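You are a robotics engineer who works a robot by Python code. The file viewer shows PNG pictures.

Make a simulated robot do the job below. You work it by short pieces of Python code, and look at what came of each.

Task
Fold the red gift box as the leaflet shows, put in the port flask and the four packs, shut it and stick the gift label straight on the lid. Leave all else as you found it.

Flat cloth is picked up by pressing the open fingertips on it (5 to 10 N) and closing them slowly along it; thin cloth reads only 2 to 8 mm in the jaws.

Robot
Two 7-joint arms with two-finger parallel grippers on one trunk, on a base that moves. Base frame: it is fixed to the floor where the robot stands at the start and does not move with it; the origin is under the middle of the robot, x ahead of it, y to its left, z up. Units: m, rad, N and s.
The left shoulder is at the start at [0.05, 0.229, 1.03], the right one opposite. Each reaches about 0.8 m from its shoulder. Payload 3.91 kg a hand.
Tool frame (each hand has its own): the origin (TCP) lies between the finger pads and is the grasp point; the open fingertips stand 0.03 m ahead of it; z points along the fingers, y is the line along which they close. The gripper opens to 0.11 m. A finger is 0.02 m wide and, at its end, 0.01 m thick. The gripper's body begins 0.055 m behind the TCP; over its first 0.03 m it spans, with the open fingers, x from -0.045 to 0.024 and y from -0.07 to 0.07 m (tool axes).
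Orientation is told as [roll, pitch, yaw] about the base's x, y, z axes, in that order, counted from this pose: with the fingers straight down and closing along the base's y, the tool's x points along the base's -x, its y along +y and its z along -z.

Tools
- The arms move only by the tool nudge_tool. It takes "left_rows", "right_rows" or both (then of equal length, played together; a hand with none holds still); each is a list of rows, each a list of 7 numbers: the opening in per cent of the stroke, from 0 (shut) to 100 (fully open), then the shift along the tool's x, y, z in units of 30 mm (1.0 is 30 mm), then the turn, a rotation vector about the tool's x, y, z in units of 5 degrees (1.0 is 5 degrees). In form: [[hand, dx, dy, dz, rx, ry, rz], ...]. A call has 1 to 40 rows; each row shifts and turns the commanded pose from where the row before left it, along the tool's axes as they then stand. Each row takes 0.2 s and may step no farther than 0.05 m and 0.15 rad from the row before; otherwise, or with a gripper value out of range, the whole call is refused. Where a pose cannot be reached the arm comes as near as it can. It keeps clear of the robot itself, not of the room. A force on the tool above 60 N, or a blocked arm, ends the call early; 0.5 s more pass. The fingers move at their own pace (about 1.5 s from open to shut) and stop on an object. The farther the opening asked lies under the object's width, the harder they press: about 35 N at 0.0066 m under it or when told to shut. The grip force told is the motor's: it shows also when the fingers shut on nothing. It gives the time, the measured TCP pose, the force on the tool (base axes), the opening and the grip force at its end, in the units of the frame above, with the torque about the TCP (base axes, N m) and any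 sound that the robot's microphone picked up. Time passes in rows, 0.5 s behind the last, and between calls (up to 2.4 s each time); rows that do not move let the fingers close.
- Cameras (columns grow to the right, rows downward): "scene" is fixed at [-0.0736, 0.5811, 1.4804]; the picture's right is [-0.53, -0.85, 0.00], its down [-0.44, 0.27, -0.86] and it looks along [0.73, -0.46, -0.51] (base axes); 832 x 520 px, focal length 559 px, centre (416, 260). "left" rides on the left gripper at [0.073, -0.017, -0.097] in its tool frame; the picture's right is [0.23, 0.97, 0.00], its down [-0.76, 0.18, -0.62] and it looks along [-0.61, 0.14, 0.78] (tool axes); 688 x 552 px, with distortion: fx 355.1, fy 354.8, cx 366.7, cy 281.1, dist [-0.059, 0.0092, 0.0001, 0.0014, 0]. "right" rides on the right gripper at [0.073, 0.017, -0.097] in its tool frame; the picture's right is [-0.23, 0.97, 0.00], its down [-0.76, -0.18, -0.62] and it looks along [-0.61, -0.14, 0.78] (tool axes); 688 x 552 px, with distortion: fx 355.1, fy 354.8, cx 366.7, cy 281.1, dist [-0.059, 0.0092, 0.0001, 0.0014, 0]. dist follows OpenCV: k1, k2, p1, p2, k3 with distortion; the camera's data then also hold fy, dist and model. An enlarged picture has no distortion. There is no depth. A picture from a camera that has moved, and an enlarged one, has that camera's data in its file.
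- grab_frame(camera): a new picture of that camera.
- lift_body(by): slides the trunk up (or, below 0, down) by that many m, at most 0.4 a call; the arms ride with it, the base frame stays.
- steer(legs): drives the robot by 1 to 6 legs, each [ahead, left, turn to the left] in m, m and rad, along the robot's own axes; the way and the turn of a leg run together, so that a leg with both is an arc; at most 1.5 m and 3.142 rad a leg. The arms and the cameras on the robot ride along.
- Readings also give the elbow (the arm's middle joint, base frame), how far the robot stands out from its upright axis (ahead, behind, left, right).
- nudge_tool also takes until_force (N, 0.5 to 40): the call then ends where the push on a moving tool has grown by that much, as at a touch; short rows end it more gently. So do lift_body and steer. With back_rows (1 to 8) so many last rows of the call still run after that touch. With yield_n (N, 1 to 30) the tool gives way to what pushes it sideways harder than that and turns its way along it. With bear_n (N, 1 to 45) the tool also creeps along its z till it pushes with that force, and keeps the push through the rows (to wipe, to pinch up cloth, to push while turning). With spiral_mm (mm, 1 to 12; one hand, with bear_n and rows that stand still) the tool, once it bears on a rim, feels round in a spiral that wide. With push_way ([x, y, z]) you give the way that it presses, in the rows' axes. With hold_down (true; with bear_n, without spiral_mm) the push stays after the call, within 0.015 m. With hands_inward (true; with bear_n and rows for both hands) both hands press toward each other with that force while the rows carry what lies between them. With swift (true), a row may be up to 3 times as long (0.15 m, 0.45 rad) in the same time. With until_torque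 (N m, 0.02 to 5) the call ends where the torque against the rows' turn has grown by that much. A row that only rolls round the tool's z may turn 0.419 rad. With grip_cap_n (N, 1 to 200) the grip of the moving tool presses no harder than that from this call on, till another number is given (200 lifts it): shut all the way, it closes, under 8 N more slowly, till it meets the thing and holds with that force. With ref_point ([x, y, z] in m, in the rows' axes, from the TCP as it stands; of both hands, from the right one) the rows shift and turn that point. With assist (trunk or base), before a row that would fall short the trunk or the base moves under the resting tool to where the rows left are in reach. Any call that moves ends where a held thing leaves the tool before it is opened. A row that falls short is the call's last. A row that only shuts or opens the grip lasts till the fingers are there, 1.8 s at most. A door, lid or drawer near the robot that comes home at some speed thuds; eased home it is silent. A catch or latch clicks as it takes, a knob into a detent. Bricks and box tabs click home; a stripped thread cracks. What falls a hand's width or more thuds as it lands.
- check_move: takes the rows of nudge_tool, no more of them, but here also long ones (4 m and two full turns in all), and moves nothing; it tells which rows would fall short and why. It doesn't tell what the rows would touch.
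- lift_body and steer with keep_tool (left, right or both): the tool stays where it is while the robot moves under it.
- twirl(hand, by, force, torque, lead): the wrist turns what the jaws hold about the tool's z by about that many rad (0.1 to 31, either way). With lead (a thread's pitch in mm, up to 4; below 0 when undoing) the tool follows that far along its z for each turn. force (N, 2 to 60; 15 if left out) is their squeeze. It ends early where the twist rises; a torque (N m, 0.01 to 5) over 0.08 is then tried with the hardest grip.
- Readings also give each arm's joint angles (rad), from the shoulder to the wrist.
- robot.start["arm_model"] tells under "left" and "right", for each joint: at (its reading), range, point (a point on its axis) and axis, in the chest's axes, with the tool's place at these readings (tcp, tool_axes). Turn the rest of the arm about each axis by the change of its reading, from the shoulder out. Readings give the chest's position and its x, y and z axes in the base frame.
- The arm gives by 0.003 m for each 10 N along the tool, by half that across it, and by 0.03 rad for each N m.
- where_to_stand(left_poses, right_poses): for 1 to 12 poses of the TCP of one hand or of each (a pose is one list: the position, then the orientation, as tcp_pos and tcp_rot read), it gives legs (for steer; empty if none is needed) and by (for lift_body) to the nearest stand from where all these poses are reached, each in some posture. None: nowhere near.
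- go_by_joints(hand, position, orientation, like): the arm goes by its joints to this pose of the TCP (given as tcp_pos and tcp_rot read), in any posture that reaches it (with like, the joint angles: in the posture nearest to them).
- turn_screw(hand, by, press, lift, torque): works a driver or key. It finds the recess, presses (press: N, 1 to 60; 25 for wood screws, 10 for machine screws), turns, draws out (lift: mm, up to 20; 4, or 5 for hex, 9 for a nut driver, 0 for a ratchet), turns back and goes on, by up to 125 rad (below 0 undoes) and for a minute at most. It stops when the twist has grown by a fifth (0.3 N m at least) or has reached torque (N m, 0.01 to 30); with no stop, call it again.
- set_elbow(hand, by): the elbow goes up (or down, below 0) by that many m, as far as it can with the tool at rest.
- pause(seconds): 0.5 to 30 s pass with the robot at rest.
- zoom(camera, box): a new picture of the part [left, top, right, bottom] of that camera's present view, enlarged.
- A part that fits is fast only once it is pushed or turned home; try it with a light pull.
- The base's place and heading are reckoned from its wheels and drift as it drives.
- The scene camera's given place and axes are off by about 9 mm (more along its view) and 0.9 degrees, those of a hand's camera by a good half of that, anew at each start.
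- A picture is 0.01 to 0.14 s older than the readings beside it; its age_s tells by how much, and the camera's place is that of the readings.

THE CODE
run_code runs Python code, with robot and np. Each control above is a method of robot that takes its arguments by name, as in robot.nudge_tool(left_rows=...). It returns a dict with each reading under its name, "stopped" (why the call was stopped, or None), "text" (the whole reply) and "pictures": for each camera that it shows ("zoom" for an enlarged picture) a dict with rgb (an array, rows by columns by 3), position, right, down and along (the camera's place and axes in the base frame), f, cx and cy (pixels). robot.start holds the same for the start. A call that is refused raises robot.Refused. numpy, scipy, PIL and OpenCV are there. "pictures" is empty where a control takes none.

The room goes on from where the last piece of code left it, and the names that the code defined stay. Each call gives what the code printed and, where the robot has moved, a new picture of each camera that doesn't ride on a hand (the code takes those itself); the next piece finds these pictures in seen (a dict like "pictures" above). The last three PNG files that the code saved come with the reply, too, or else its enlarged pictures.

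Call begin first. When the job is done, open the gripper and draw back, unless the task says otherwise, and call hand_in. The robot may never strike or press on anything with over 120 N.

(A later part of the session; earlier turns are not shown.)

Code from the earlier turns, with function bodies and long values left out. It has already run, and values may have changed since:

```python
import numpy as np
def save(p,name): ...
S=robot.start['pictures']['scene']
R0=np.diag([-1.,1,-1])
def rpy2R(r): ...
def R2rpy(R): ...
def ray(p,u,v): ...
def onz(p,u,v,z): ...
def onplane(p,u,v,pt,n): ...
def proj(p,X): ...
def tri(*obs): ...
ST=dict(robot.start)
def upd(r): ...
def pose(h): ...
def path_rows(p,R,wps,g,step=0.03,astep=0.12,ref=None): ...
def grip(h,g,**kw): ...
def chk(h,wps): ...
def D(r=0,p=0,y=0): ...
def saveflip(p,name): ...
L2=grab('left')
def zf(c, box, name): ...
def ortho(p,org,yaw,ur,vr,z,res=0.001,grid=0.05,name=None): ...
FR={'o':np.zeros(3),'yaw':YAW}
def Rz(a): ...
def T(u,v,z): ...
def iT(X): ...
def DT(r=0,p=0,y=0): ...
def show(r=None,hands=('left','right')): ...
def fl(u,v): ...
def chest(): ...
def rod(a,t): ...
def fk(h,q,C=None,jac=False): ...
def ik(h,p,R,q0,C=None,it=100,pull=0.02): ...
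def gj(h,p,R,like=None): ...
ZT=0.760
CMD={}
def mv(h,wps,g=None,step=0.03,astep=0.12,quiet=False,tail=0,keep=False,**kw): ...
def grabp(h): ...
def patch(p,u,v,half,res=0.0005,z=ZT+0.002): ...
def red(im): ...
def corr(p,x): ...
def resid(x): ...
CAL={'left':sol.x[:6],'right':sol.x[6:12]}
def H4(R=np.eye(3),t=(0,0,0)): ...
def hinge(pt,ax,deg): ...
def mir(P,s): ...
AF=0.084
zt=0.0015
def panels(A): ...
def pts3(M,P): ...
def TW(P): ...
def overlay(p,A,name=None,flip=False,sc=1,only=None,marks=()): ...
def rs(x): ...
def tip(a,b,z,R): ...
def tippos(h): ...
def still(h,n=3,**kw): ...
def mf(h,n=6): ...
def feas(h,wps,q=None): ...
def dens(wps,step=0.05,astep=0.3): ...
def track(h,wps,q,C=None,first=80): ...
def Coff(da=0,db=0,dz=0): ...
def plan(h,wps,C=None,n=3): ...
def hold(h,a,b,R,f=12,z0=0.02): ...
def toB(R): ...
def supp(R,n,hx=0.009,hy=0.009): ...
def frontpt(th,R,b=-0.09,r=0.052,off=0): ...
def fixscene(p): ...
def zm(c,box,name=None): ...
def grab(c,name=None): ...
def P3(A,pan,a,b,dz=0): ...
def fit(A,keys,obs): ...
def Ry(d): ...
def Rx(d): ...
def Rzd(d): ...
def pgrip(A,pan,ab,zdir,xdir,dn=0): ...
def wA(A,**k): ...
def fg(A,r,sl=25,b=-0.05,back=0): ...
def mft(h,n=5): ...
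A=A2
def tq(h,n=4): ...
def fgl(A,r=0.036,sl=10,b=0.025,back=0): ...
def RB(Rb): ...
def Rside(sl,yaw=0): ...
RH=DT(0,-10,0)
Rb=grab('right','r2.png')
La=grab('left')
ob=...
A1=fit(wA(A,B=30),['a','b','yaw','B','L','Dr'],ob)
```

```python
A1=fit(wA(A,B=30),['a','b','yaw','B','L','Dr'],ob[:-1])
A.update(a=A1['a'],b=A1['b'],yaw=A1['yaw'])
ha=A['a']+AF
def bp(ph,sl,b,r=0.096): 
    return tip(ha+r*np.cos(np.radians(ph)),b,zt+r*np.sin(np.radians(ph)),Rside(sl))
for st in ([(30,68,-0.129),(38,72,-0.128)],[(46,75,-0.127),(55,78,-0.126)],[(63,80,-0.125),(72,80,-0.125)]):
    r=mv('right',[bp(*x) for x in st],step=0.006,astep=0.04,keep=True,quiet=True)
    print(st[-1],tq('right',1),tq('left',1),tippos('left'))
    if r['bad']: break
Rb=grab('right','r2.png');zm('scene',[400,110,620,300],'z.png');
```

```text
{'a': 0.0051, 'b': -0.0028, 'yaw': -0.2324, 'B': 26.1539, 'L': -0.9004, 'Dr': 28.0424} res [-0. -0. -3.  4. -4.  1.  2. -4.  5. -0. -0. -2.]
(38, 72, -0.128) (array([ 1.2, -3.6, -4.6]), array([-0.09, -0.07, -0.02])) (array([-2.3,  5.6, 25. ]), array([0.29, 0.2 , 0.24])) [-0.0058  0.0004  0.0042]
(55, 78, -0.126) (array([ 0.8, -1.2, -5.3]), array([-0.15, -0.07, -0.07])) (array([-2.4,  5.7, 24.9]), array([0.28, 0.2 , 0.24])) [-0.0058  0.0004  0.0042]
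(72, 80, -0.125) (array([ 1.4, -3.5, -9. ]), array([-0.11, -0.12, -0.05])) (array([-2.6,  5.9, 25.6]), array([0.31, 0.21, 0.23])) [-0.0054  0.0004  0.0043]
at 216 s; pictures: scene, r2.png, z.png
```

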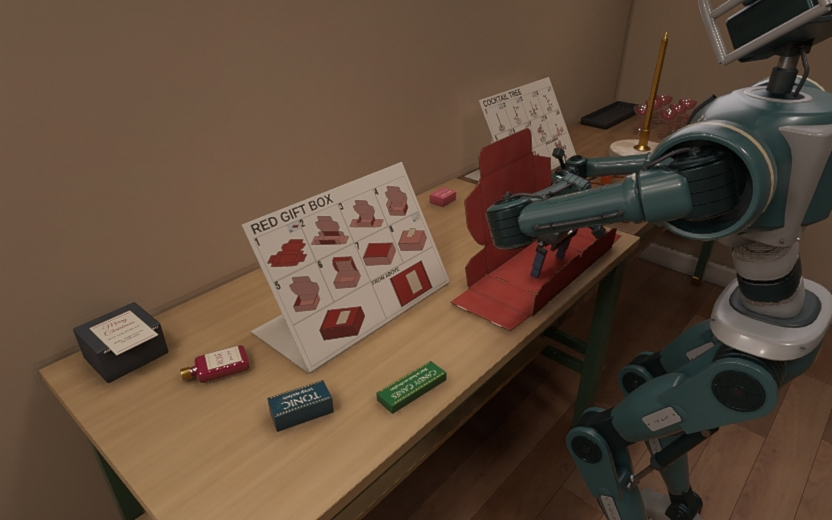

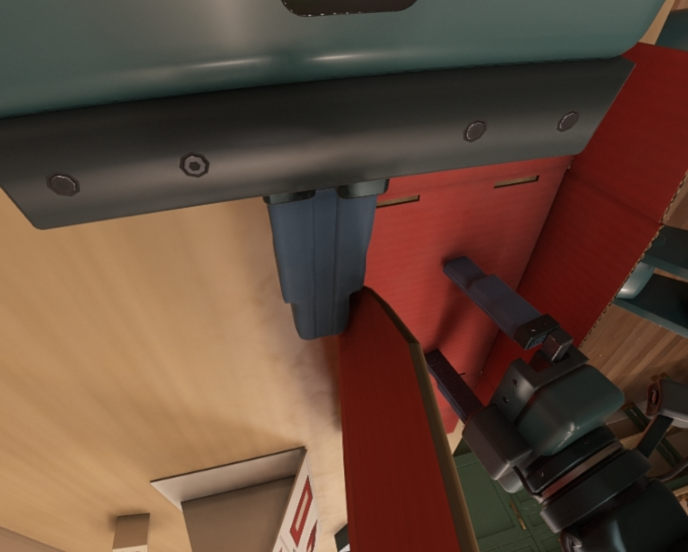

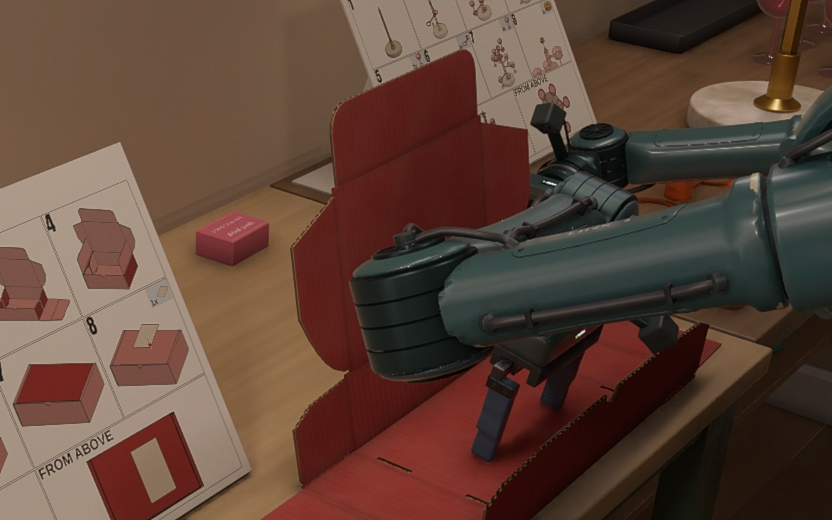

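```python
for st in ([(74,80,-0.125,0.092),(83,80,-0.124,0.092)],[(90,80,-0.124,0.091),(95,80,-0.124,0.091)]):
    r=mv('right',[bp(*x) for x in st],step=0.006,astep=0.04,keep=True,quiet=True)
    print(st[-1],tq('right',1),tq('left',1),tippos('left'))
zm('scene',[400,110,620,300],'z.png');
mv('right',[bp(x,80,-0.125,0.09) for x in (85,75,65,55,45)],step=0.008,keep=True)
mv('right',[bp(45,75,-0.19,0.10)],step=0.015,keep=True)
Rb=grab('right','r2.png');Zs=zm('scene',[400,110,620,300],'z2.png');
```

```text
(83, 80, -0.124, 0.092) (array([ 2.5, -1.7, -1.8]), array([-0.06, -0.04, -0.02])) (array([-2.1,  5.1, 24.2]), array([0.32, 0.15, 0.25])) [-0.0054  0.0004  0.0042]
(95, 80, -0.124, 0.091) (array([ 2.5, -1.3, -1. ]), array([-0.05, -0.04, -0.05])) (array([-1.8,  4.9, 24.7]), array([0.26, 0.17, 0.26])) [-0.0054  0.0004  0.0042]
t 223.6 stopped: None
  right p [ 0.1496 -0.1517  0.0686] rpy [  1.5  80.2 -88.5] F [-0.4  0.6  0.2] T [-0.   -0.01  0.  ] gap 0.0 gf 27.6
t 225.6 stopped: None
  right p [ 0.1564 -0.217   0.0804] rpy [  0.1  75.2 -90.1] F [ 0.1  0.3 -0.2] T [0.01 0.01 0.01] gap 0.0 gf 27.6
at 226 s; pictures: scene, z.png, r2.png, z2.png
```

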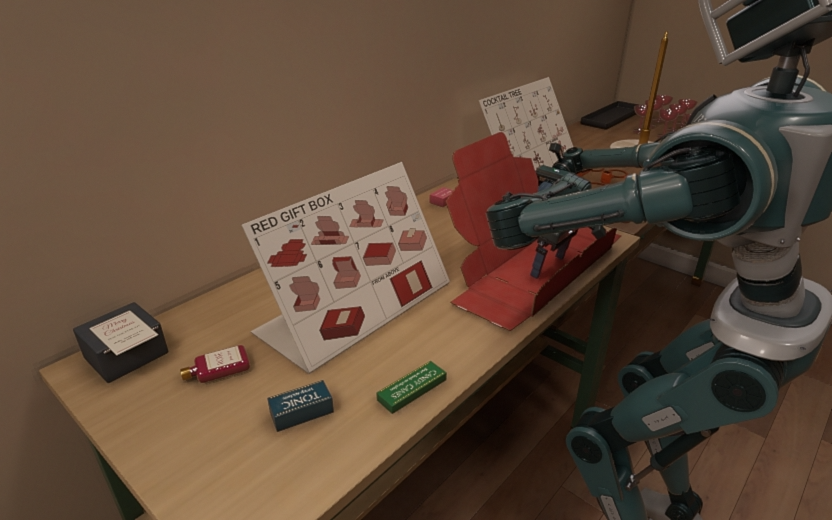

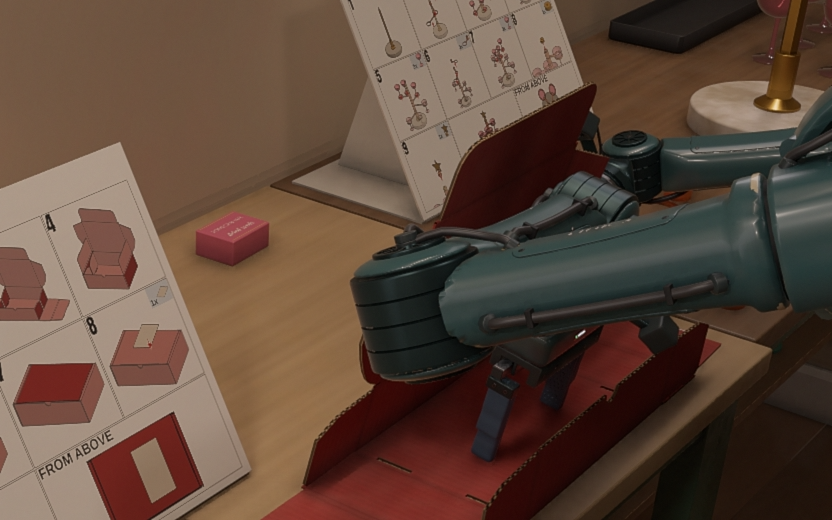

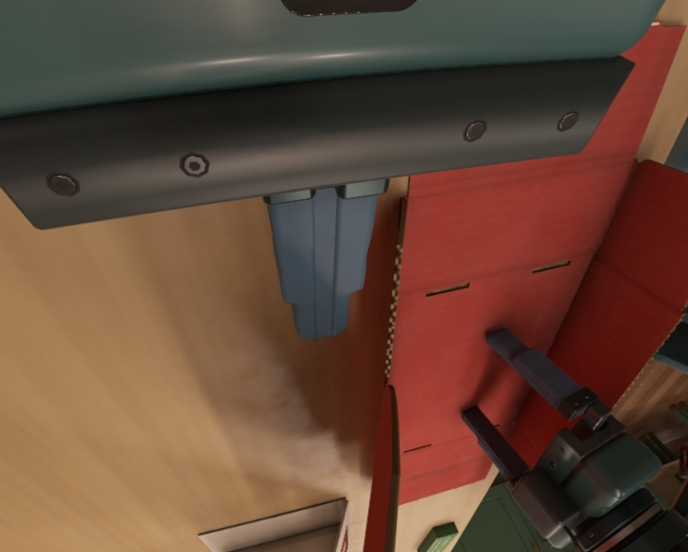

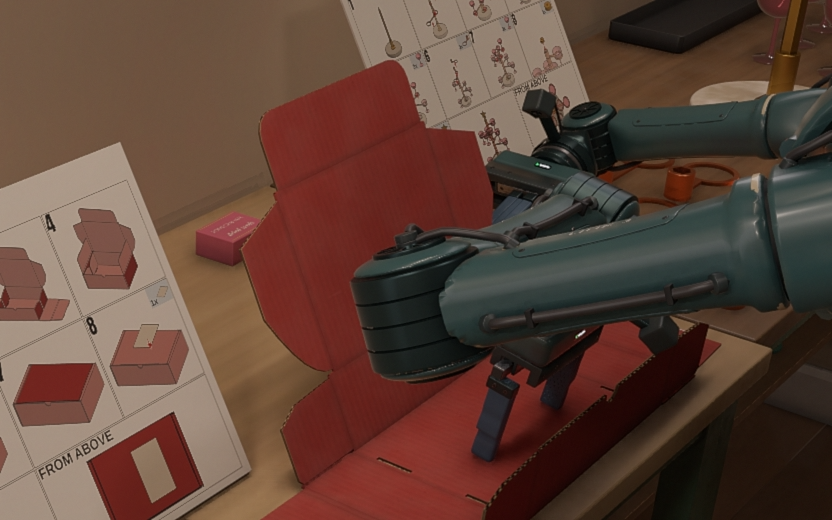

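```python
ob=[(Rb,1,'floor',(.0445,-.1218),(447,289)),(Rb,1,'floor',(-.0445,-.1218),(551,266)),(Rb,1,'floor',(.0445,.1218),(417,447)),(Rb,1,'L',(.157,-.119),(389,383)),
 (Zs,0,'EBl',(.139,.204),(281,429)),(Zs,0,'Dl',(.291,.18),(243,249)),(Zs,0,'L',(.157,.119),(331,371)),(Zs,0,'L',(.32,.117),(274,192)),(Zs,0,'Dr',(.291,-.18),(475,131))]
A1=fit(wA(A,B=65),['a','b','yaw','B','L','Dr'],ob)
mv('left',[tip(-0.02,0.0,0.12,RH),tip(-0.14,0.24,0.16,DT(0,0,-60))],g=40,tail=1)
La=grab('left');overlay(La,A1,'l.png',flip=True);overlay(Rb,A1,'r.png',flip=True);
```

```text
{'a': 0.0057, 'b': -0.0021, 'yaw': 0.464, 'B': 64.1708, 'L': 0.0942, 'Dr': 6.1365} res [-1.  2. -2.  1.  2. -0.  1. -4. -1. -1. -2. -1.  2.  0.  2.  1.  0.  1.]
t 228.4 stopped: None
  left p [-0.1148  0.1958  0.1729] rpy [  0.3  -1.7 -49.3] F [0.1 0.4 0.1] T [ 0.01 -0.03 -0.01] gap 0.0442 gf 0.0
  ## left hand out of reach, approached as far as the arm can: row 12 (row 12: joint 4 at its end (1 is at the shoulder); short by 0.018 m and 0.07 rad)
at 228 s; pictures: scene, l.png, r.png
```

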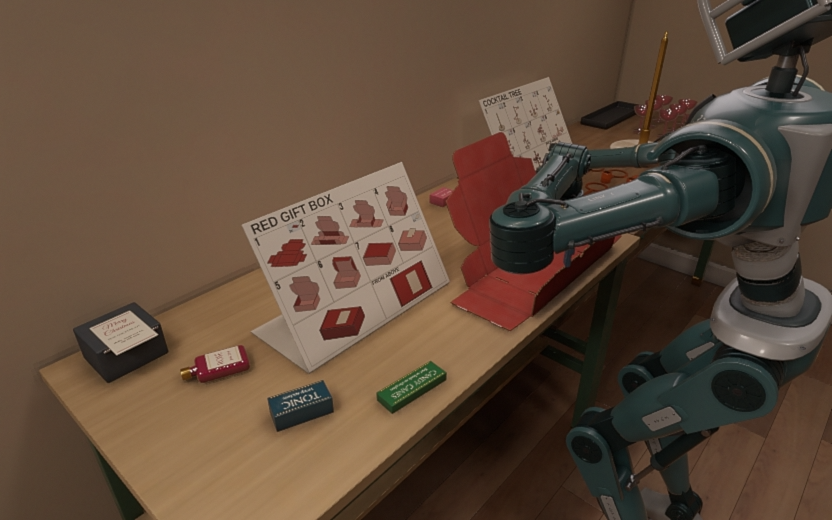

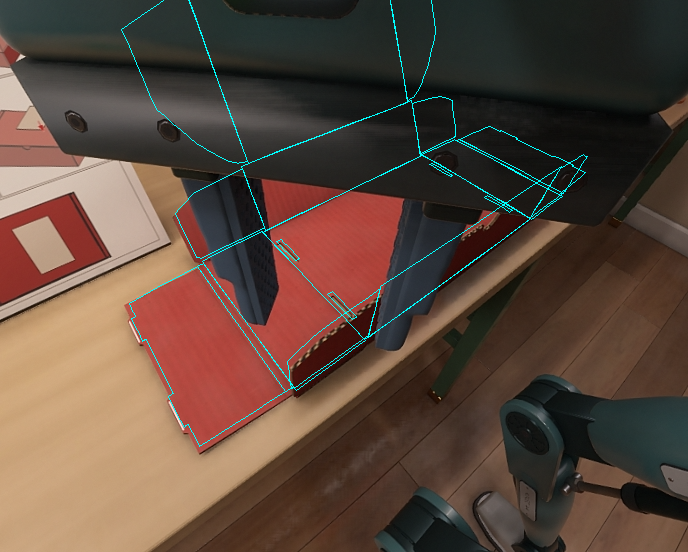

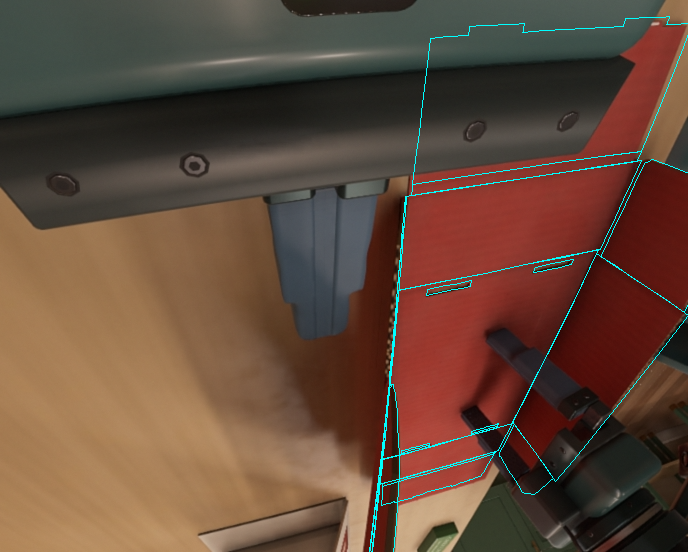

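```python
A.update(a=0.005,b=-0.002,yaw=0.4,B=64,Dr=6)
mv('left',[tip(-0.08,0.30,0.15,DT(0,0,-50))],quiet=True)
def eg(A,back=0,e=40,r=0.034,b=-0.163):
    c,s=np.cos(np.radians(e)),np.sin(np.radians(e))
    return pgrip(A,'EBr',(AF+r+back*s,b-back*c),(-s,c,0),(c,s,0))
W=[eg(A,0.07),eg(A)]+[eg(wA(A,B=t)) for t in(90,125)]
feas('right',W);chk('right',W)
mv('right',[bp(45,70,-0.23,0.11),eg(A,0.07)],g=22,tail=1)
Rb=grab('right');overlay(Rb,A,'r.png',flip=True);
```

```text
err 0.0000 marg 0.33 [ 1.09  0.54 -1.11  0.7   2.07 -1.68  1.82] elbow [-0.11 -0.39  0.26] wrist [ 0.19 -0.39  0.2 ]
  err 0.0000 marg 0.47 [ 0.96  0.52 -1.06  0.85  2.01 -1.54  1.89] elbow [-0.12 -0.39  0.23] wrist [ 0.17 -0.33  0.16]
  err 0.0000 marg 0.83 [ 0.73  0.75 -0.91  1.38  1.85 -1.18  1.79] elbow [-0.18 -0.45  0.22] wrist [ 0.09 -0.33  0.18]
  err 0.0000 marg 0.78 [ 0.33  0.87 -0.68  1.73  1.68 -0.7   1.39] elbow [-0.27 -0.47  0.19] wrist [-0.01 -0.33  0.15]
every row is in reach
t 232.0 stopped: None
  right p [ 0.1307 -0.2401  0.0891] rpy [ -36.8   43.5 -116.9] F [ 0.1 -0.2 -0.2] T [-0.02 -0.01  0.01] gap 0.0241 gf 0.0
at 232 s; pictures: scene, r.png
```

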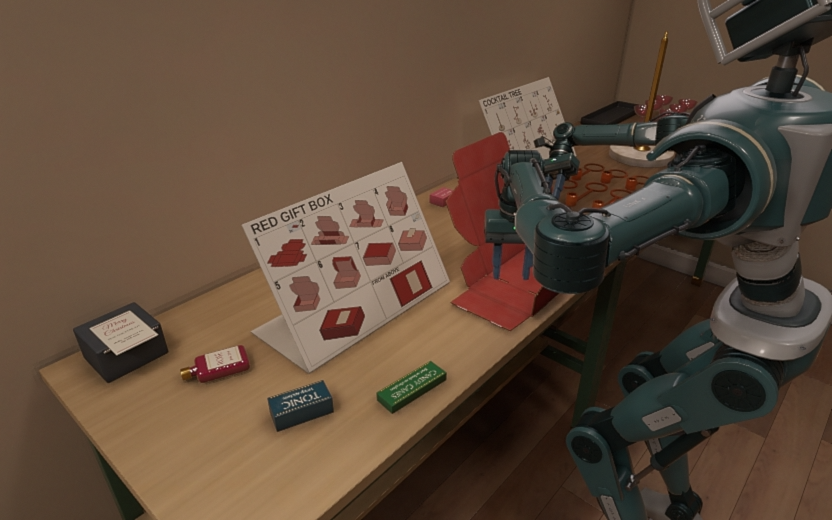

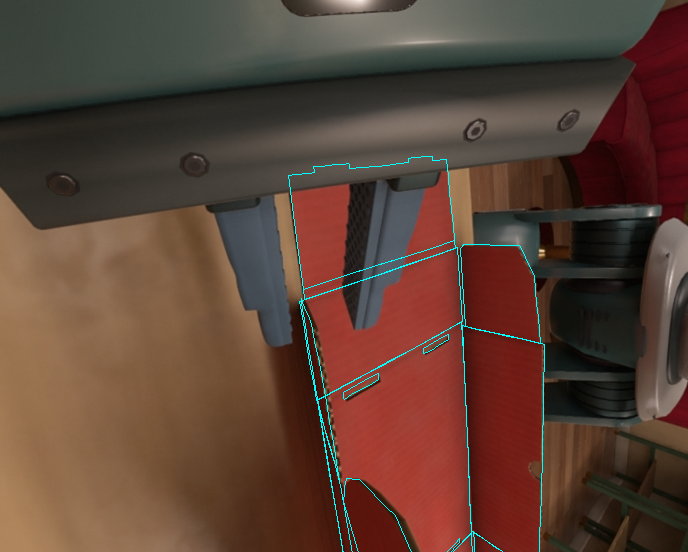

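```python
mv('right',[eg(A)],step=0.012)
grip('right',0)
for ths in([72,80,90],[98,106],[113,120]):
    r=mv('right',[eg(wA(A,B=t)) for t in ths],step=0.01,astep=0.06,keep=True,quiet=True);print(ths[-1],tq('right',2))
    if r['bad']:break
Rb=grab('right');overlay(Rb,wA(A,B=120),'r.png',flip=True);La=grab('left');overlay(La,wA(A,B=120),'l.png',flip=True);
```

```text
t 233.8 stopped: None
  right p [ 0.1141 -0.1871  0.0507] rpy [ -37.4   43.5 -117.3] F [-0.6 -0.2  0.2] T [-0.01 -0.01 -0.03] gap 0.0241 gf 0.0
t 234.5 stopped: None
  right p [ 0.1149 -0.1865  0.0514] rpy [ -37.6   43.7 -117.4] F [-0.7  0.   1.1] T [0.04 0.11 0.06] gap 0.0021 gf 34.9
90 (array([ 0.1, -0.1,  2.1]), array([0.28 , 0.095, 0.   ]))
106 (array([-0.4, -0.2,  1. ]), array([0.39 , 0.175, 0.12 ]))
120 (array([-0. ,  0.2,  1.2]), array([ 0.03,  0.12, -0.01]))
at 243 s; pictures: scene, r.png, l.png
```

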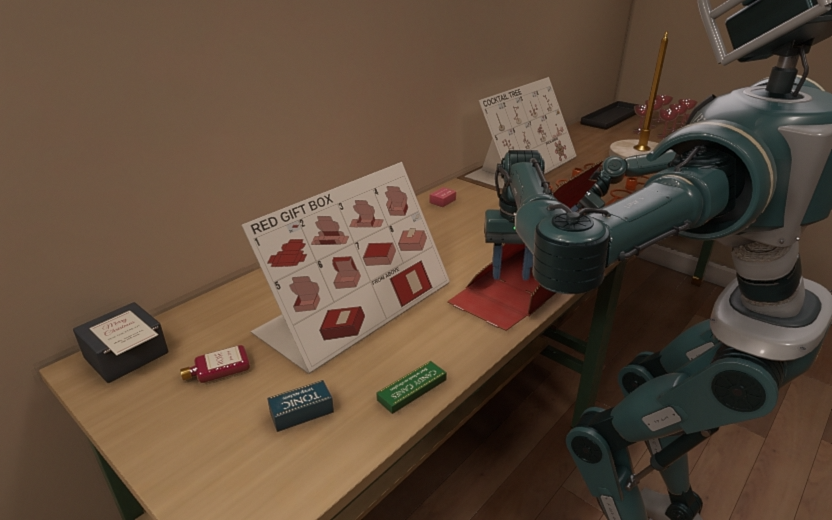

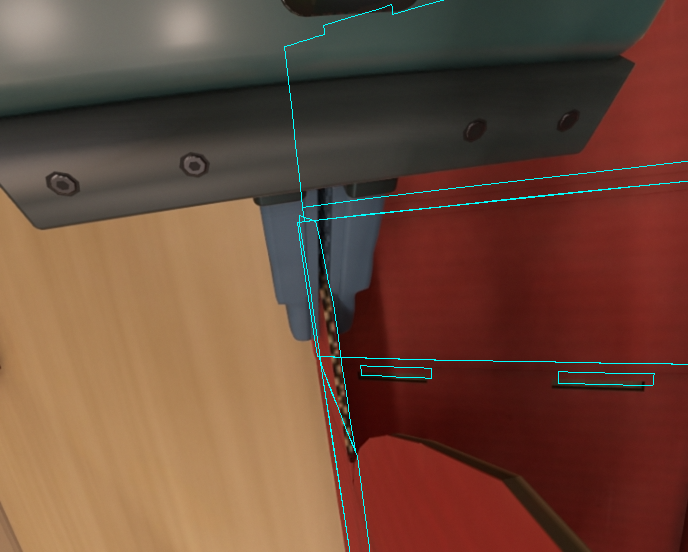

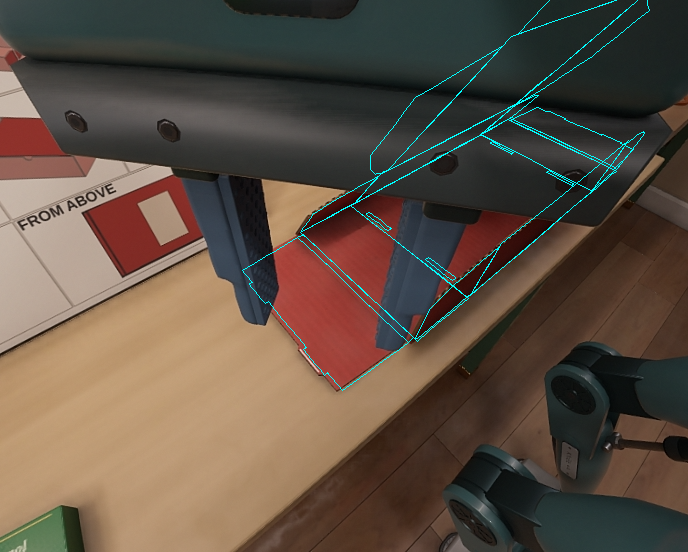

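```python
mv('right',[eg(wA(A,B=t)) for t in (122,122,114,106,98,90)],step=0.01,astep=0.06,keep=True,quiet=True);print(tq('right',3))
grip('right',22)
mv('right',[eg(wA(A,B=90),0.08)],step=0.02,quiet=True,tail=2)
A['B']=90
Rb=grab('right');overlay(Rb,A,'r.png',flip=True)
mv('left',[tip(-0.02,0.30,0.10,DT(0,-10,-80))],quiet=True,tail=2,g=100)
La=grab('left');overlay(La,A,'l.png',flip=True);
```

```text
(array([ 0. , -0.6,  3. ]), array([0.04 , 0.043, 0.017]))
t 249.0 stopped: None
  right p [ 0.092  -0.1874  0.0555] rpy [ -0.1  50.2 -89.6] F [-0.2 -0.8  0.1] T [ 0.02 -0.01  0.01] gap 0.0241 gf 0.0
at 252 s; pictures: scene, r.png, l.png
```

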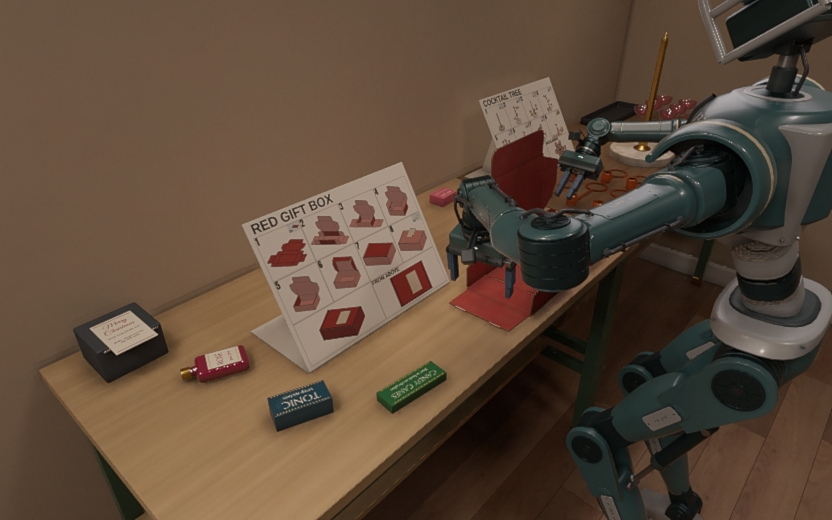

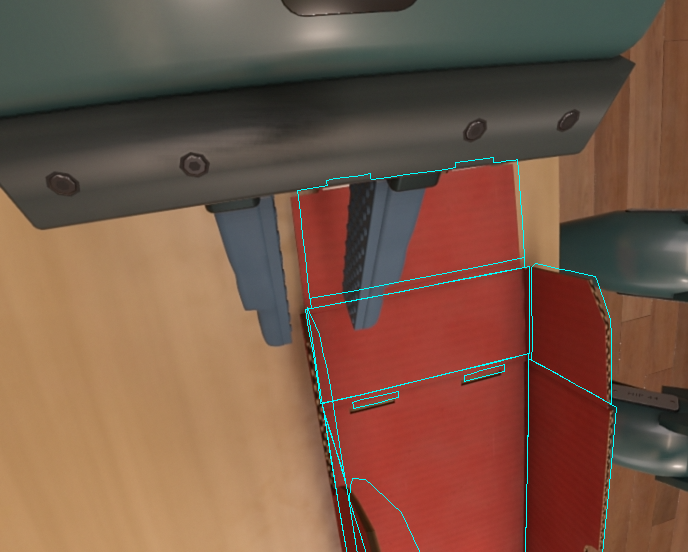

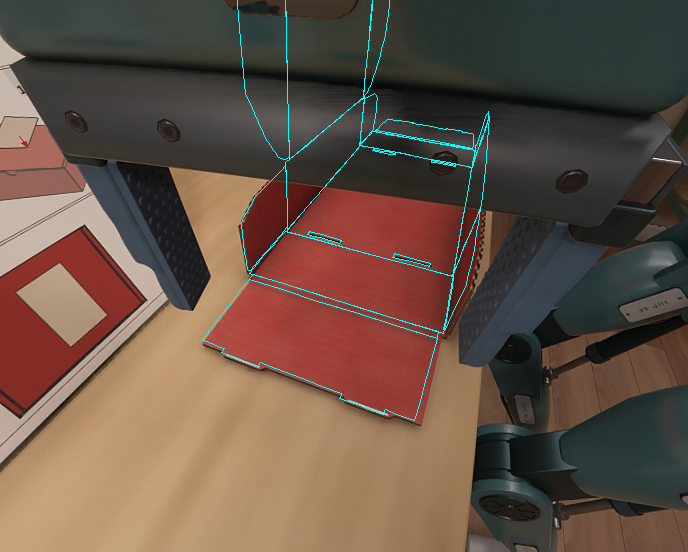

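```python
ob=[(Rb,1,'floor',(.0445,-.1218),(375,405)),(Rb,1,'floor',(-.0445,-.1218),(484,375)),(Rb,1,'F',(-.157,-.125),(613,409)),(Rb,1,'L',(.157,-.119),(340,486)),(Rb,1,'Ir',(.078,-.2785),(291,196)),(Rb,1,'Ir',(-.078,-.2785),(515,162)),
(La,1,'floor',(.0445,.1218),(324,240)),(La,1,'floor',(-.0445,.1218),(412,263)),(La,1,'Il',(.078,.2785),(202,344)),(La,1,'Il',(-.078,.2785),(421,423)),(La,1,'EBl',(.139,.204),(240,226))]
A=fit(A,['a','b','yaw','B','F'],ob)
overlay(La,A,'l.png',flip=True,sc=1.5);overlay(Rb,A,'r.png',flip=True,sc=1.5);
```

```text
{'a': 0.0045, 'b': -0.0004, 'yaw': 1.0232, 'B': 88.6422, 'F': 89.0643} res [  1.   4.   1.   1.   0.   1.  -3. -12.  -2.   2.   1.   2.  -1.   2.
  -0.   3.  -1.   1.   2.  -0.   0.   2.]
at 252 s; pictures: l.png, r.png
```

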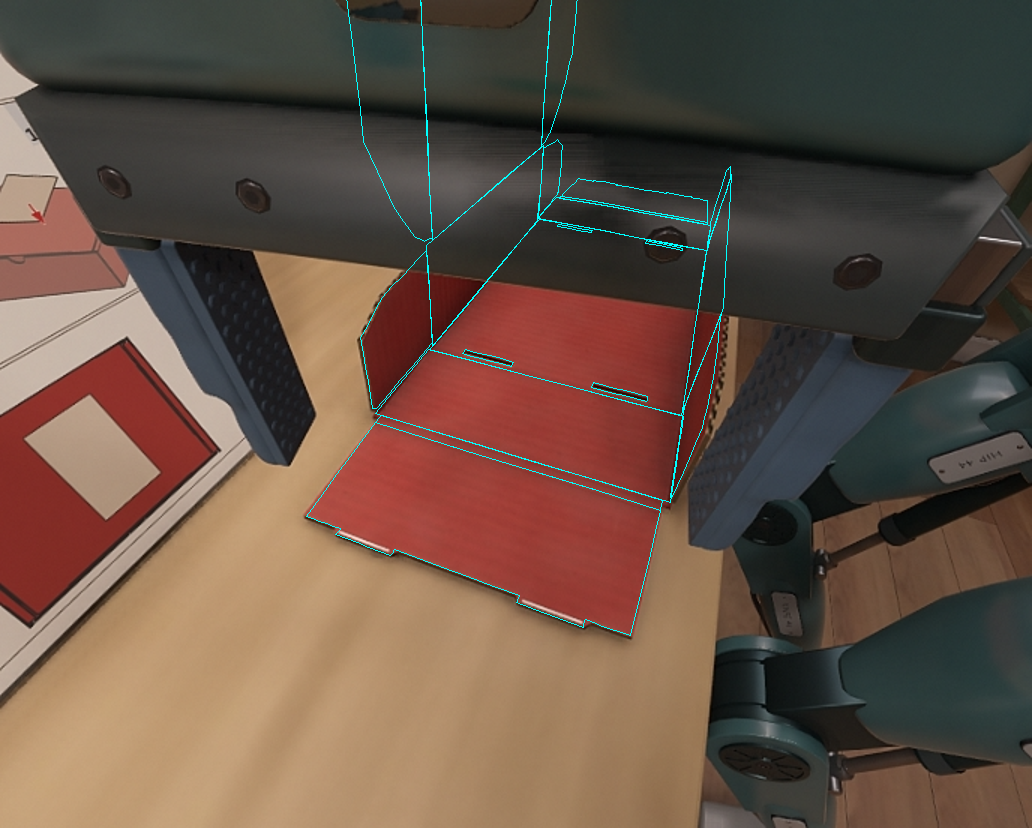

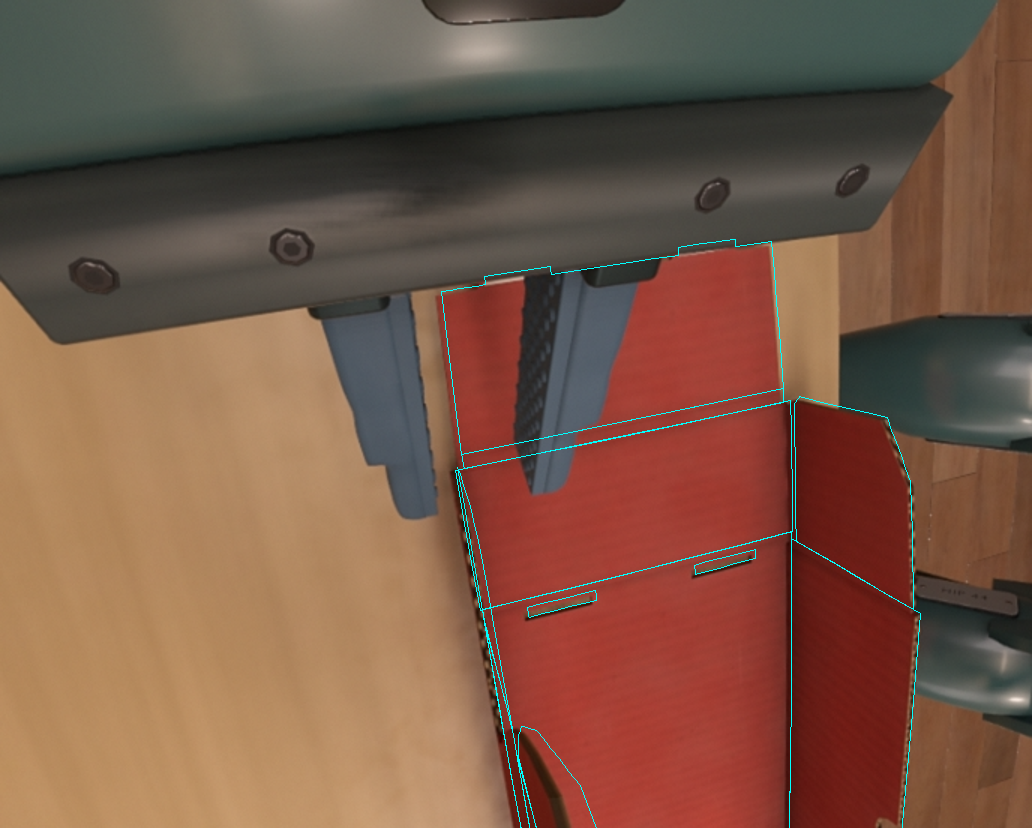

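```python
from matplotlib.path import Path as MPath
def boxpts(x,y,z,s=0.008):
    g=[np.linspace(a,b,max(2,int(np.ceil((b-a)/s))+1)) for a,b in(x,y,z)]
    P=np.array(np.meshgrid(*g,indexing='ij')).reshape(3,-1).T
    m=np.zeros(len(P),bool)
    for i,(a,b) in enumerate((x,y,z)): m|=(abs(P[:,i]-a)<1e-9)|(abs(P[:,i]-b)<1e-9)
    return P[m]
def handpts(h,gap):
    s=-1 if h=='left' else 1; o={}
    f=[]
    for k in(1,-1):
        for (z0,z1,t) in((0.012,0.03,0.01),(-0.055,0.012,0.017)):
            P=boxpts((-.01,.01),(gap/2,gap/2+t),(z0,z1),0.005);P[:,1]*=k;f.append(P)
    o['finger']=(np.vstack(f),0)
    o['body']=(np.vstack([boxpts((-.045,.024),(-.07,.07),(-.085,-.055)),boxpts((-.045,.03),(-.06,.06),(-.115,-.085))]),0)
    o['wrist']=(np.array([[0,0,z] for z in(-.13,-.15,-.17,-.19)]),0.048)
    o['cam']=(np.array([[.082,s*.019,-.108],[.06,s*.012,-.125]]),0.026)
    return o
def polydist(Q,P):
    P=np.array(P);a=P;b=np.roll(P,-1,0);ab=b-a
    t=np.clip(((Q[:,None,:2]-a)*ab).sum(2)/(ab**2).sum(1),0,1)
    d=np.linalg.norm(Q[:,None,:2]-(a+t[...,None]*ab),axis=2).min(1)
    ins=MPath(P).contains_points(Q[:,:2]);d[ins]=0
    return np.hypot(d,Q[:,2]-zt)-0.0015
def handB(h,w,gap,q=None):
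    p=iT(w[0]);R=toB(w[1]);o={k:(P@R.T+p,r) for k,(P,r) in handpts(h,gap).items()}
    if q is not None:
        pts=fk(h,q)[2];e,wv,sh=iT(pts[3]),iT(pts[5]),iT(pts[1])
        o['fore']=(np.linspace(e,wv,12),0.045);o['elbow']=(np.linspace(sh,e,8),0.065)
    return o
LEAF=dict(a=0.130,b0=0.212,b1=0.64)
def leafd(P):
    # leaflet board: leans back about 22 deg, 0.30 long
    d=np.array([np.sin(np.radians(22)),0,np.cos(np.radians(22))]);Q=P-np.array([LEAF['a'],0,0])
    s=np.clip(Q@d,0,0.31);b=np.clip(Q[:,1],LEAF['b0'],LEAF['b1'])
    return np.linalg.norm(Q-s[:,None]*d-np.outer(b,[0,1,0]),axis=1)
def clear(h,w,A,gap=0,q=None,lim=0.012,other=None,skip=()):
    o=handB(h,w,gap,q);out=[]
    PN=panels(A) if A is not None else {}
    for k,(P,r) in o.items():
        for n,(M,poly) in PN.items():
            if n.startswith('slot') or (k,n) in skip: continue
            Q=(P-M[:3,3])@M[:3,:3];d=polydist(Q,poly).min()-r
            if d<lim: out.append(f'{k}-{n}:{d*1000:.0f}')
        m=P[:,0]>-0.115-r
        if m.any() and P[m,2].min()-r<lim: out.append(f'{k}-table:{(P[m,2].min()-r)*1000:.0f}')
        d=leafd(P).min()-r
        if d<0.025: out.append(f'{k}-LEAF:{d*1000:.0f}')
        if other:
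            for k2,(P2,r2) in other.items():
                d=np.linalg.norm(P[::2,None]-P2[None,::2],axis=2).min()-r-r2
                if d<0.02: out.append(f'{k}-other.{k2}:{d*1000:.0f}')
    return out
def cur(h): return handB(h,pose(h),ST[h+'_finger_gap'],np.array(ST[h+'_joint angles']))
def scan(h,L,gap=0,other=None,**kw):
    q=np.array(ST[h+'_joint angles'])
    for w,A_ in L:
        q,e,m,pts=ik(h,w[0],w[1],q,it=50)
        print('  e%.3f m%.2f'%(e,m),np.round(iT(w[0]+0.03*w[1][:,2]),3),clear(h,w,A_,gap,q,other=other,**kw))
def RA(A,Rb): return RB(Rzd(A['yaw'])@Rb)
def earpush(A,ear,th,Rb,r=0.056,z=0.032,off=0):
    s=1 if ear[2]=='l' else -1; sa=1 if ear[1]=='B' else -1
    M=panels(wA(A,**{ear:th}))[ear][0];R=RA(A,Rb);n=-M[:3,2]
    c=(M@np.array([sa*(AF+z),s*(0.125+r),zt,1]))[:3]+n*(0.0015+supp(R,n)+off)
    return tip(*c,R)
def earpath(A,ear,ths):
    s=1 if ear[2]=='l' else -1;L=[]
    for th in ths:
        if ear[1]=='B':
            Rb=Ry(-np.interp(th,[45,110],[0,14]))@Rx(-s*np.interp(th,[30,110],[48,28]));r=np.interp(th,[0,40],[0.066,0.056])
        else: Rb=Rx(-s*np.interp(th,[30,110],[25,25]));r=0.056
        L.append((earpush(A,ear,th,Rb@R0,r),wA(A,**{ear:max(th,0)})))
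    return L
HL=tip(0.0,0.045,0.003,RA(A,D(0,-6,0)));qh=ik('left',*HL,ST['left_joint angles'])[0]
print(clear('left',HL,A,0.09,qh));OH=handB('left',HL,0.09,qh)
scan('right',earpath(A,'EBr',[-12,0,30,60,90,110,127]),other=OH)
scan('right',earpath(wA(A,EBr=93),'EFr',[-12,0,30,60,90,110,127]),other=OH)
```

```text
Traceback (most recent call last):
  File "code55", line 2, in <module>
    from matplotlib.path import Path as MPath
ModuleNotFoundError: No module named 'matplotlib'
at 252 s; pictures: none, as the robot has not moved
```

```python
def boxpts(x,y,z,s=0.008):
    g=[np.linspace(a,b,max(2,int(np.ceil((b-a)/s))+1)) for a,b in(x,y,z)]
    P=np.array(np.meshgrid(*g,indexing='ij')).reshape(3,-1).T
    m=np.zeros(len(P),bool)
    for i,(a,b) in enumerate((x,y,z)): m|=(abs(P[:,i]-a)<1e-9)|(abs(P[:,i]-b)<1e-9)
    return P[m]
def handpts(h,gap):
    s=-1 if h=='left' else 1; o={}
    f=[]
    for k in(1,-1):
        for (z0,z1,t) in((0.012,0.03,0.01),(-0.055,0.012,0.017)):
            P=boxpts((-.01,.01),(gap/2,gap/2+t),(z0,z1),0.005);P[:,1]*=k;f.append(P)
    o['finger']=(np.vstack(f),0)
    o['body']=(np.vstack([boxpts((-.045,.024),(-.07,.07),(-.085,-.055)),boxpts((-.045,.03),(-.06,.06),(-.115,-.085))]),0)
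    o['wrist']=(np.array([[0,0,z] for z in(-.13,-.15,-.17,-.19)]),0.048)
    o['cam']=(np.array([[.082,s*.019,-.108],[.06,s*.012,-.125]]),0.026)
    return o
def polydist(Q,P):
    P=np.array(P);a=P;b=np.roll(P,-1,0);ab=b-a
    t=np.clip(((Q[:,None,:2]-a)*ab).sum(2)/(ab**2).sum(1),0,1)
    d=np.linalg.norm(Q[:,None,:2]-(a+t[...,None]*ab),axis=2).min(1)
    x,y=Q[:,0:1],Q[:,1:2]
    cr=((a[:,1]>y)!=(b[:,1]>y))&(x<ab[:,0]*(y-a[:,1])/np.where(abs(ab[:,1])<1e-12,1e-12,ab[:,1])+a[:,0])
    d[cr.sum(1)%2==1]=0
    return np.hypot(d,Q[:,2]-zt)-0.0015
def handB(h,w,gap,q=None):
    p=iT(w[0]);R=toB(w[1]);o={k:(P@R.T+p,r) for k,(P,r) in handpts(h,gap).items()}
    if q is not None:
        pts=fk(h,q)[2];e,wv,sh=iT(pts[3]),iT(pts[5]),iT(pts[1])
        o['fore']=(np.linspace(e,wv,12),0.045);o['elbow']=(np.linspace(sh,e,8),0.065)
    return o
LEAF=dict(a=0.130,b0=0.212,b1=0.64)
def leafd(P):
    d=np.array([np.sin(np.radians(22)),0,np.cos(np.radians(22))]);Q=P-np.array([LEAF['a'],0,0])
    s=np.clip(Q@d,0,0.31);b=np.clip(Q[:,1],LEAF['b0'],LEAF['b1'])
    return np.linalg.norm(Q-s[:,None]*d-np.outer(b,[0,1,0]),axis=1)
def clear(h,w,A,gap=0,q=None,lim=0.012,other=None,skip=()):
    o=handB(h,w,gap,q);out=[]
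    PN=panels(A) if A is not None else {}
    for k,(P,r) in o.items():
        for n,(M,poly) in PN.items():
            if n.startswith('slot') or (k,n) in skip: continue
            Q=(P-M[:3,3])@M[:3,:3];d=polydist(Q,poly).min()-r
            if d<lim: out.append(f'{k}-{n}:{d*1000:.0f}')
        m=P[:,0]>-0.115-r
        if m.any() and P[m,2].min()-r<lim: out.append(f'{k}-table:{(P[m,2].min()-r)*1000:.0f}')
        d=leafd(P).min()-r
        if d<0.025: out.append(f'{k}-LEAF:{d*1000:.0f}')
        if other:
            for k2,(P2,r2) in other.items():
                d=np.linalg.norm(P[::2,None]-P2[None,::2],axis=2).min()-r-r2
                if d<0.02: out.append(f'{k}-other.{k2}:{d*1000:.0f}')
    return out
def cur(h): return handB(h,pose(h),ST[h+'_finger_gap'],np.array(ST[h+'_joint angles']))
def scan(h,L,gap=0,other=None,**kw):
    q=np.array(ST[h+'_joint angles'])
    for w,A_ in L:
        q,e,m,pts=ik(h,w[0],w[1],q,it=50)
        print('  e%.3f m%.2f'%(e,m),np.round(iT(w[0]+0.03*w[1][:,2]),3),clear(h,w,A_,gap,q,other=other,**kw))
def RA(A,Rb): return RB(Rzd(A['yaw'])@Rb)
def earpush(A,ear,th,Rb,r=0.056,z=0.032,off=0):
    s=1 if ear[2]=='l' else -1; sa=1 if ear[1]=='B' else -1
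    M=panels(wA(A,**{ear:th}))[ear][0];R=RA(A,Rb);n=-M[:3,2]
    c=(M@np.array([sa*(AF+z),s*(0.125+r),zt,1]))[:3]+n*(0.0015+supp(R,n)+off)
    return tip(*c,R)
def earpath(A,ear,ths):
    s=1 if ear[2]=='l' else -1;L=[]
    for th in ths:
        if ear[1]=='B':
            Rb=Ry(-np.interp(th,[45,110],[0,14]))@Rx(-s*np.interp(th,[30,110],[48,28]));r=np.interp(th,[0,40],[0.066,0.056])
        else: Rb=Rx(-s*np.interp(th,[30,110],[25,25]));r=0.056
        L.append((earpush(A,ear,th,Rb@R0,r),wA(A,**{ear:max(th,0)})))
    return L
# leaflet corners by triangulation
print(iT(tri((fixscene(corr(S,CAL['scene'])),402,163),(corr(L2,CAL['left']),687-484,551-205))[0]), iT(onz(fixscene(corr(S,CAL['scene'])),450,283,ZT)),iT(onplane(fixscene(corr(S,CAL['scene'])),402,163,T(0,0.212,0),Rz(FR['yaw'])[:,1])))
HL=tip(0.0,0.045,0.003,RA(A,D(0,-6,0)));qh=ik('left',*HL,ST['left_joint angles'])[0]
print(clear('left',HL,A,0.09,qh));OH=handB('left',HL,0.09,qh)
scan('right',earpath(A,'EBr',[-12,0,30,60,90,110,127]),other=OH)
scan('right',earpath(wA(A,EBr=93),'EFr',[-12,0,30,60,90,110,127]),other=OH)
```

```text
[0.3165 0.1756 0.2431] [0.1346 0.2108 0.    ] [0.2824 0.212  0.2616]
['finger-floor:-1', 'finger-table:2']
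  e0.000 m0.76 [ 0.117 -0.186  0.033] []
  e0.000 m0.76 [ 0.103 -0.19   0.033] ['finger-EBr:-1']
  e0.000 m0.81 [ 0.074 -0.181  0.034] ['finger-EBr:-1']
  e0.000 m0.84 [ 0.05  -0.163  0.034] ['finger-EBr:-1', 'body-Dr:-1']
  e0.000 m0.65 [ 0.036 -0.134  0.035] ['finger-EBr:-1']
  e0.000 m0.57 [ 0.035 -0.117  0.035] ['finger-EBr:-1']
  e0.000 m0.60 [ 0.039 -0.101  0.035] ['finger-EBr:-1']
  e0.000 m0.25 [-0.1   -0.18   0.033] ['finger-EFr:11']
  e0.000 m0.29 [-0.087 -0.183  0.033] ['finger-EFr:-1']
  e0.000 m0.38 [-0.06  -0.182  0.034] ['finger-EFr:-1']
  e0.000 m0.47 [-0.035 -0.165  0.034] ['finger-EFr:-1']
  e0.000 m0.52 [-0.022 -0.136  0.034] ['finger-EFr:-1']
  e0.000 m0.53 [-0.021 -0.118  0.034] ['finger-EFr:-1']
  e0.000 m0.52 [-0.025 -0.103  0.034] ['finger-EFr:-1']
at 252 s; pictures: none, as the robot has not moved
```

```python
def earpath(A,ear,ths):
    s=1 if ear[2]=='l' else -1;L=[]
    for th in ths:
        if ear[1]=='B':
            Rb=Ry(-np.interp(th,[30,75],[0,17]))@Rx(-s*np.interp(th,[70,120],[50,32]));r=np.interp(th,[0,50],[0.066,0.057])
        else: Rb=Rx(-s*25);r=0.056
        L.append((earpush(A,ear,th,Rb@R0,r),wA(A,**{ear:max(th,0)})))
    return L
scan('right',earpath(A,'EBr',[-12,0,15,30,45,60,75,90,110,127]),other=OH)
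Rh=RA(A,D(0,-6,0))
W=[tip(-0.05,0.25,0.13,DT(0,-10,-30)),tip(-0.03,0.08,0.12,Rh),tip(0.0,0.045,0.05,Rh)]
scan('left',[(w,A) for w in dens([pose('left')]+W)],gap=0.09)
```

```text
e0.000 m0.75 [ 0.117 -0.186  0.033] []
  e0.000 m0.75 [ 0.103 -0.19   0.033] ['finger-EBr:-1']
  e0.000 m0.77 [ 0.088 -0.188  0.034] ['finger-EBr:-1']
  e0.000 m0.79 [ 0.073 -0.183  0.034] ['finger-EBr:-1']
  e0.000 m0.89 [ 0.06  -0.174  0.034] ['finger-EBr:-1']
  e0.000 m0.84 [ 0.049 -0.163  0.035] ['finger-EBr:-1']
  e0.000 m0.73 [ 0.039 -0.149  0.035] ['finger-EBr:-1']
  e0.000 m0.65 [ 0.035 -0.133  0.035] ['finger-EBr:-1']
  e0.000 m0.58 [ 0.034 -0.115  0.035] ['finger-EBr:-1']
  e0.000 m0.58 [ 0.038 -0.1    0.035] ['finger-EBr:-1']
  e0.000 m0.47 [-0.019  0.302  0.099] []
  e0.000 m0.36 [-0.029  0.284  0.11 ] []
  e0.000 m0.26 [-0.039  0.267  0.12 ] []
  e0.000 m0.16 [-0.05  0.25  0.13] []
  e0.000 m0.17 [-0.045  0.208  0.127] []
  e0.000 m0.20 [-0.04   0.165  0.125] []
  e0.000 m0.27 [-0.035  0.123  0.122] []
  e0.000 m0.36 [-0.03  0.08  0.12] []
  e0.000 m0.47 [-0.015  0.063  0.085] []
  e0.000 m0.59 [0.    0.045 0.05 ] []
at 252 s; pictures: none, as the robot has not moved
```

```python
mv('left',W,g=80,quiet=True)
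hold('left',0.0,0.045,Rh,f=15,z0=0.03)
def foldear(h,A,ear,top,th0=-12):
    L=earpath(A,ear,[th0]+list(np.arange(max(th0+12,0),top-5,12))+[top])
    w=L[0][0];up=(w[0]-0.06*w[1][:,2],w[1])
    mv(h,[up],g=0,quiet=True);mv(h,[w],quiet=True,step=0.02)
    r=mv(h,[x[0] for x in L[1:]],step=0.012,keep=True,quiet=True);print(ear,top,tq(h,2),tippos(h))
    P=grab(h)
    L=earpath(A,ear,[top-12,top-24,top-36,top-48,top-55])
    mv(h,[x[0] for x in L],step=0.012,keep=True,quiet=True)
    w=L[-1][0];mv(h,[(w[0]-0.07*w[1][:,2],w[1])],quiet=True,tail=2)
    return P
Pm=foldear('right',A,'EBr',126)
overlay(Pm,wA(A,EBr=126),'r0.png',flip=True)
Rb=grab('right');overlay(Rb,wA(A,EBr=92),'r.png',flip=True);La=grab('left');overlay(La,wA(A,EBr=92),'l.png',flip=True);
```

```text
t 258.8 stopped: None
  left p [-0.0042  0.0443  0.0338] rpy [-0.  -5.8  0.9] F [-2.8  1.3 13.9] T [0.1  0.18 0.07] gap 0.0876 gf 0.1
EBr 126 (array([-0.2, -0.8,  0.6]), array([ 0.015, -0.025, -0.015])) [ 0.0358 -0.1005  0.0334]
at 273 s; pictures: scene, r0.png, r.png, l.png
```

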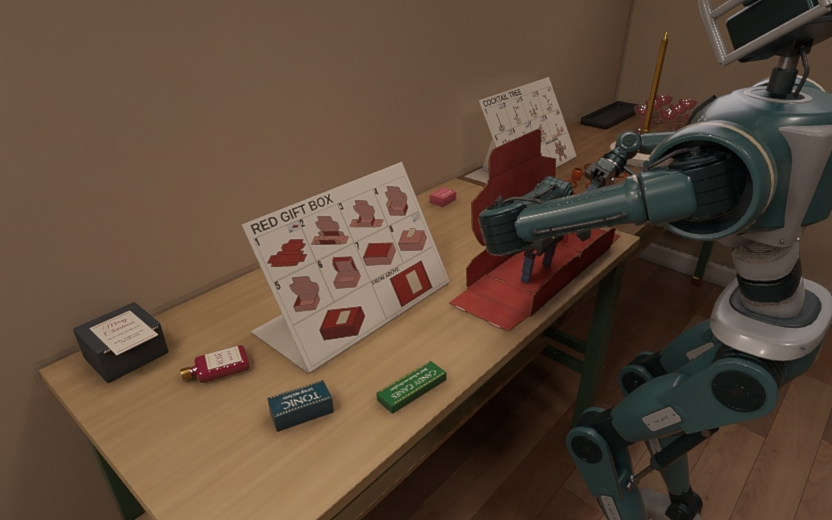

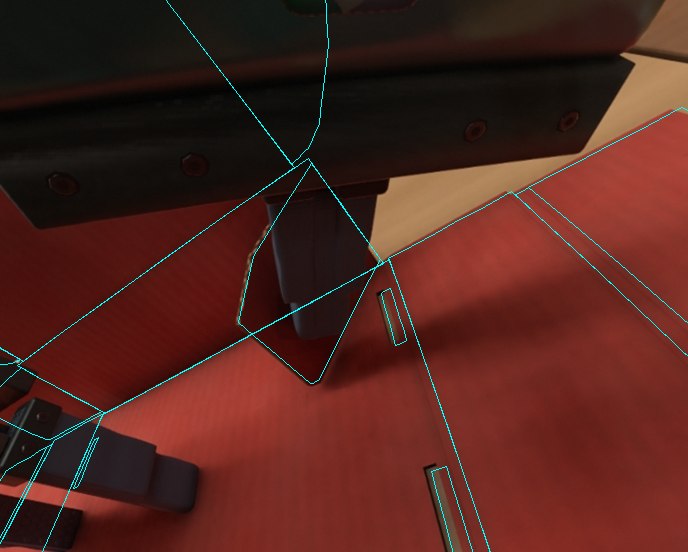

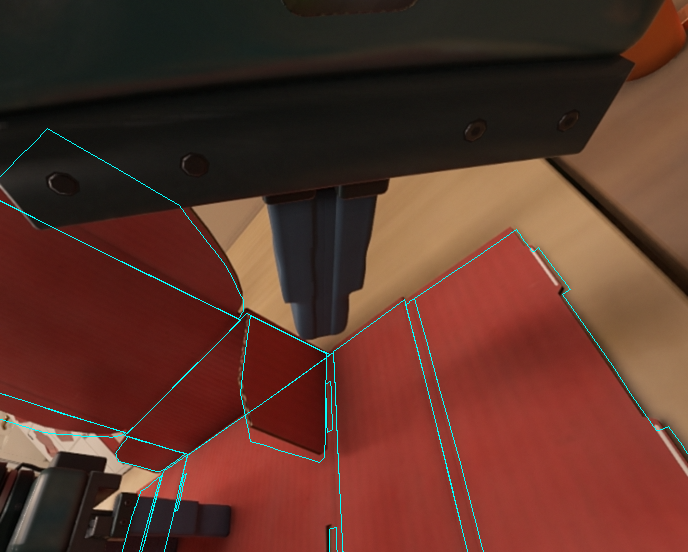

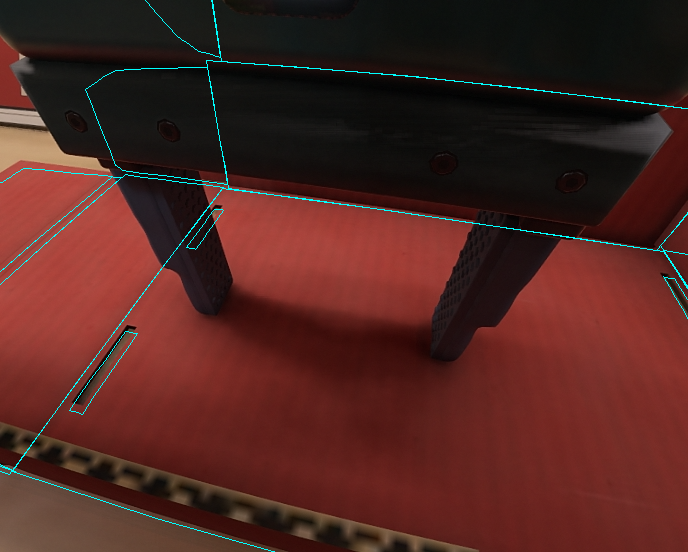

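```python
A.update(a=0.007,b=0.0008,EBr=90)
w=earpath(A,'EFr',[-14])[0][0]
mv('right',[tip(-0.02,-0.22,0.12,RA(A,Rx(30)@R0))],quiet=True)
Pm=foldear('right',A,'EFr',128,th0=-14)
A['EFr']=92
mv('right',[tip(0.02,-0.15,0.12,RA(A,D(10,-8,0)))],g=100,quiet=True,tail=3)
overlay(Pm,wA(A,EFr=128),'r0.png',flip=True)
Rb=grab('right','r1.png');overlay(Rb,A,'r.png',flip=True)
```

```text
EFr 128 (array([ 0.1, -0.9,  0.7]), array([0.  , 0.01, 0.01])) [-0.0241 -0.1025  0.0353]
at 286 s; pictures: scene, r0.png, r1.png, r.png
```

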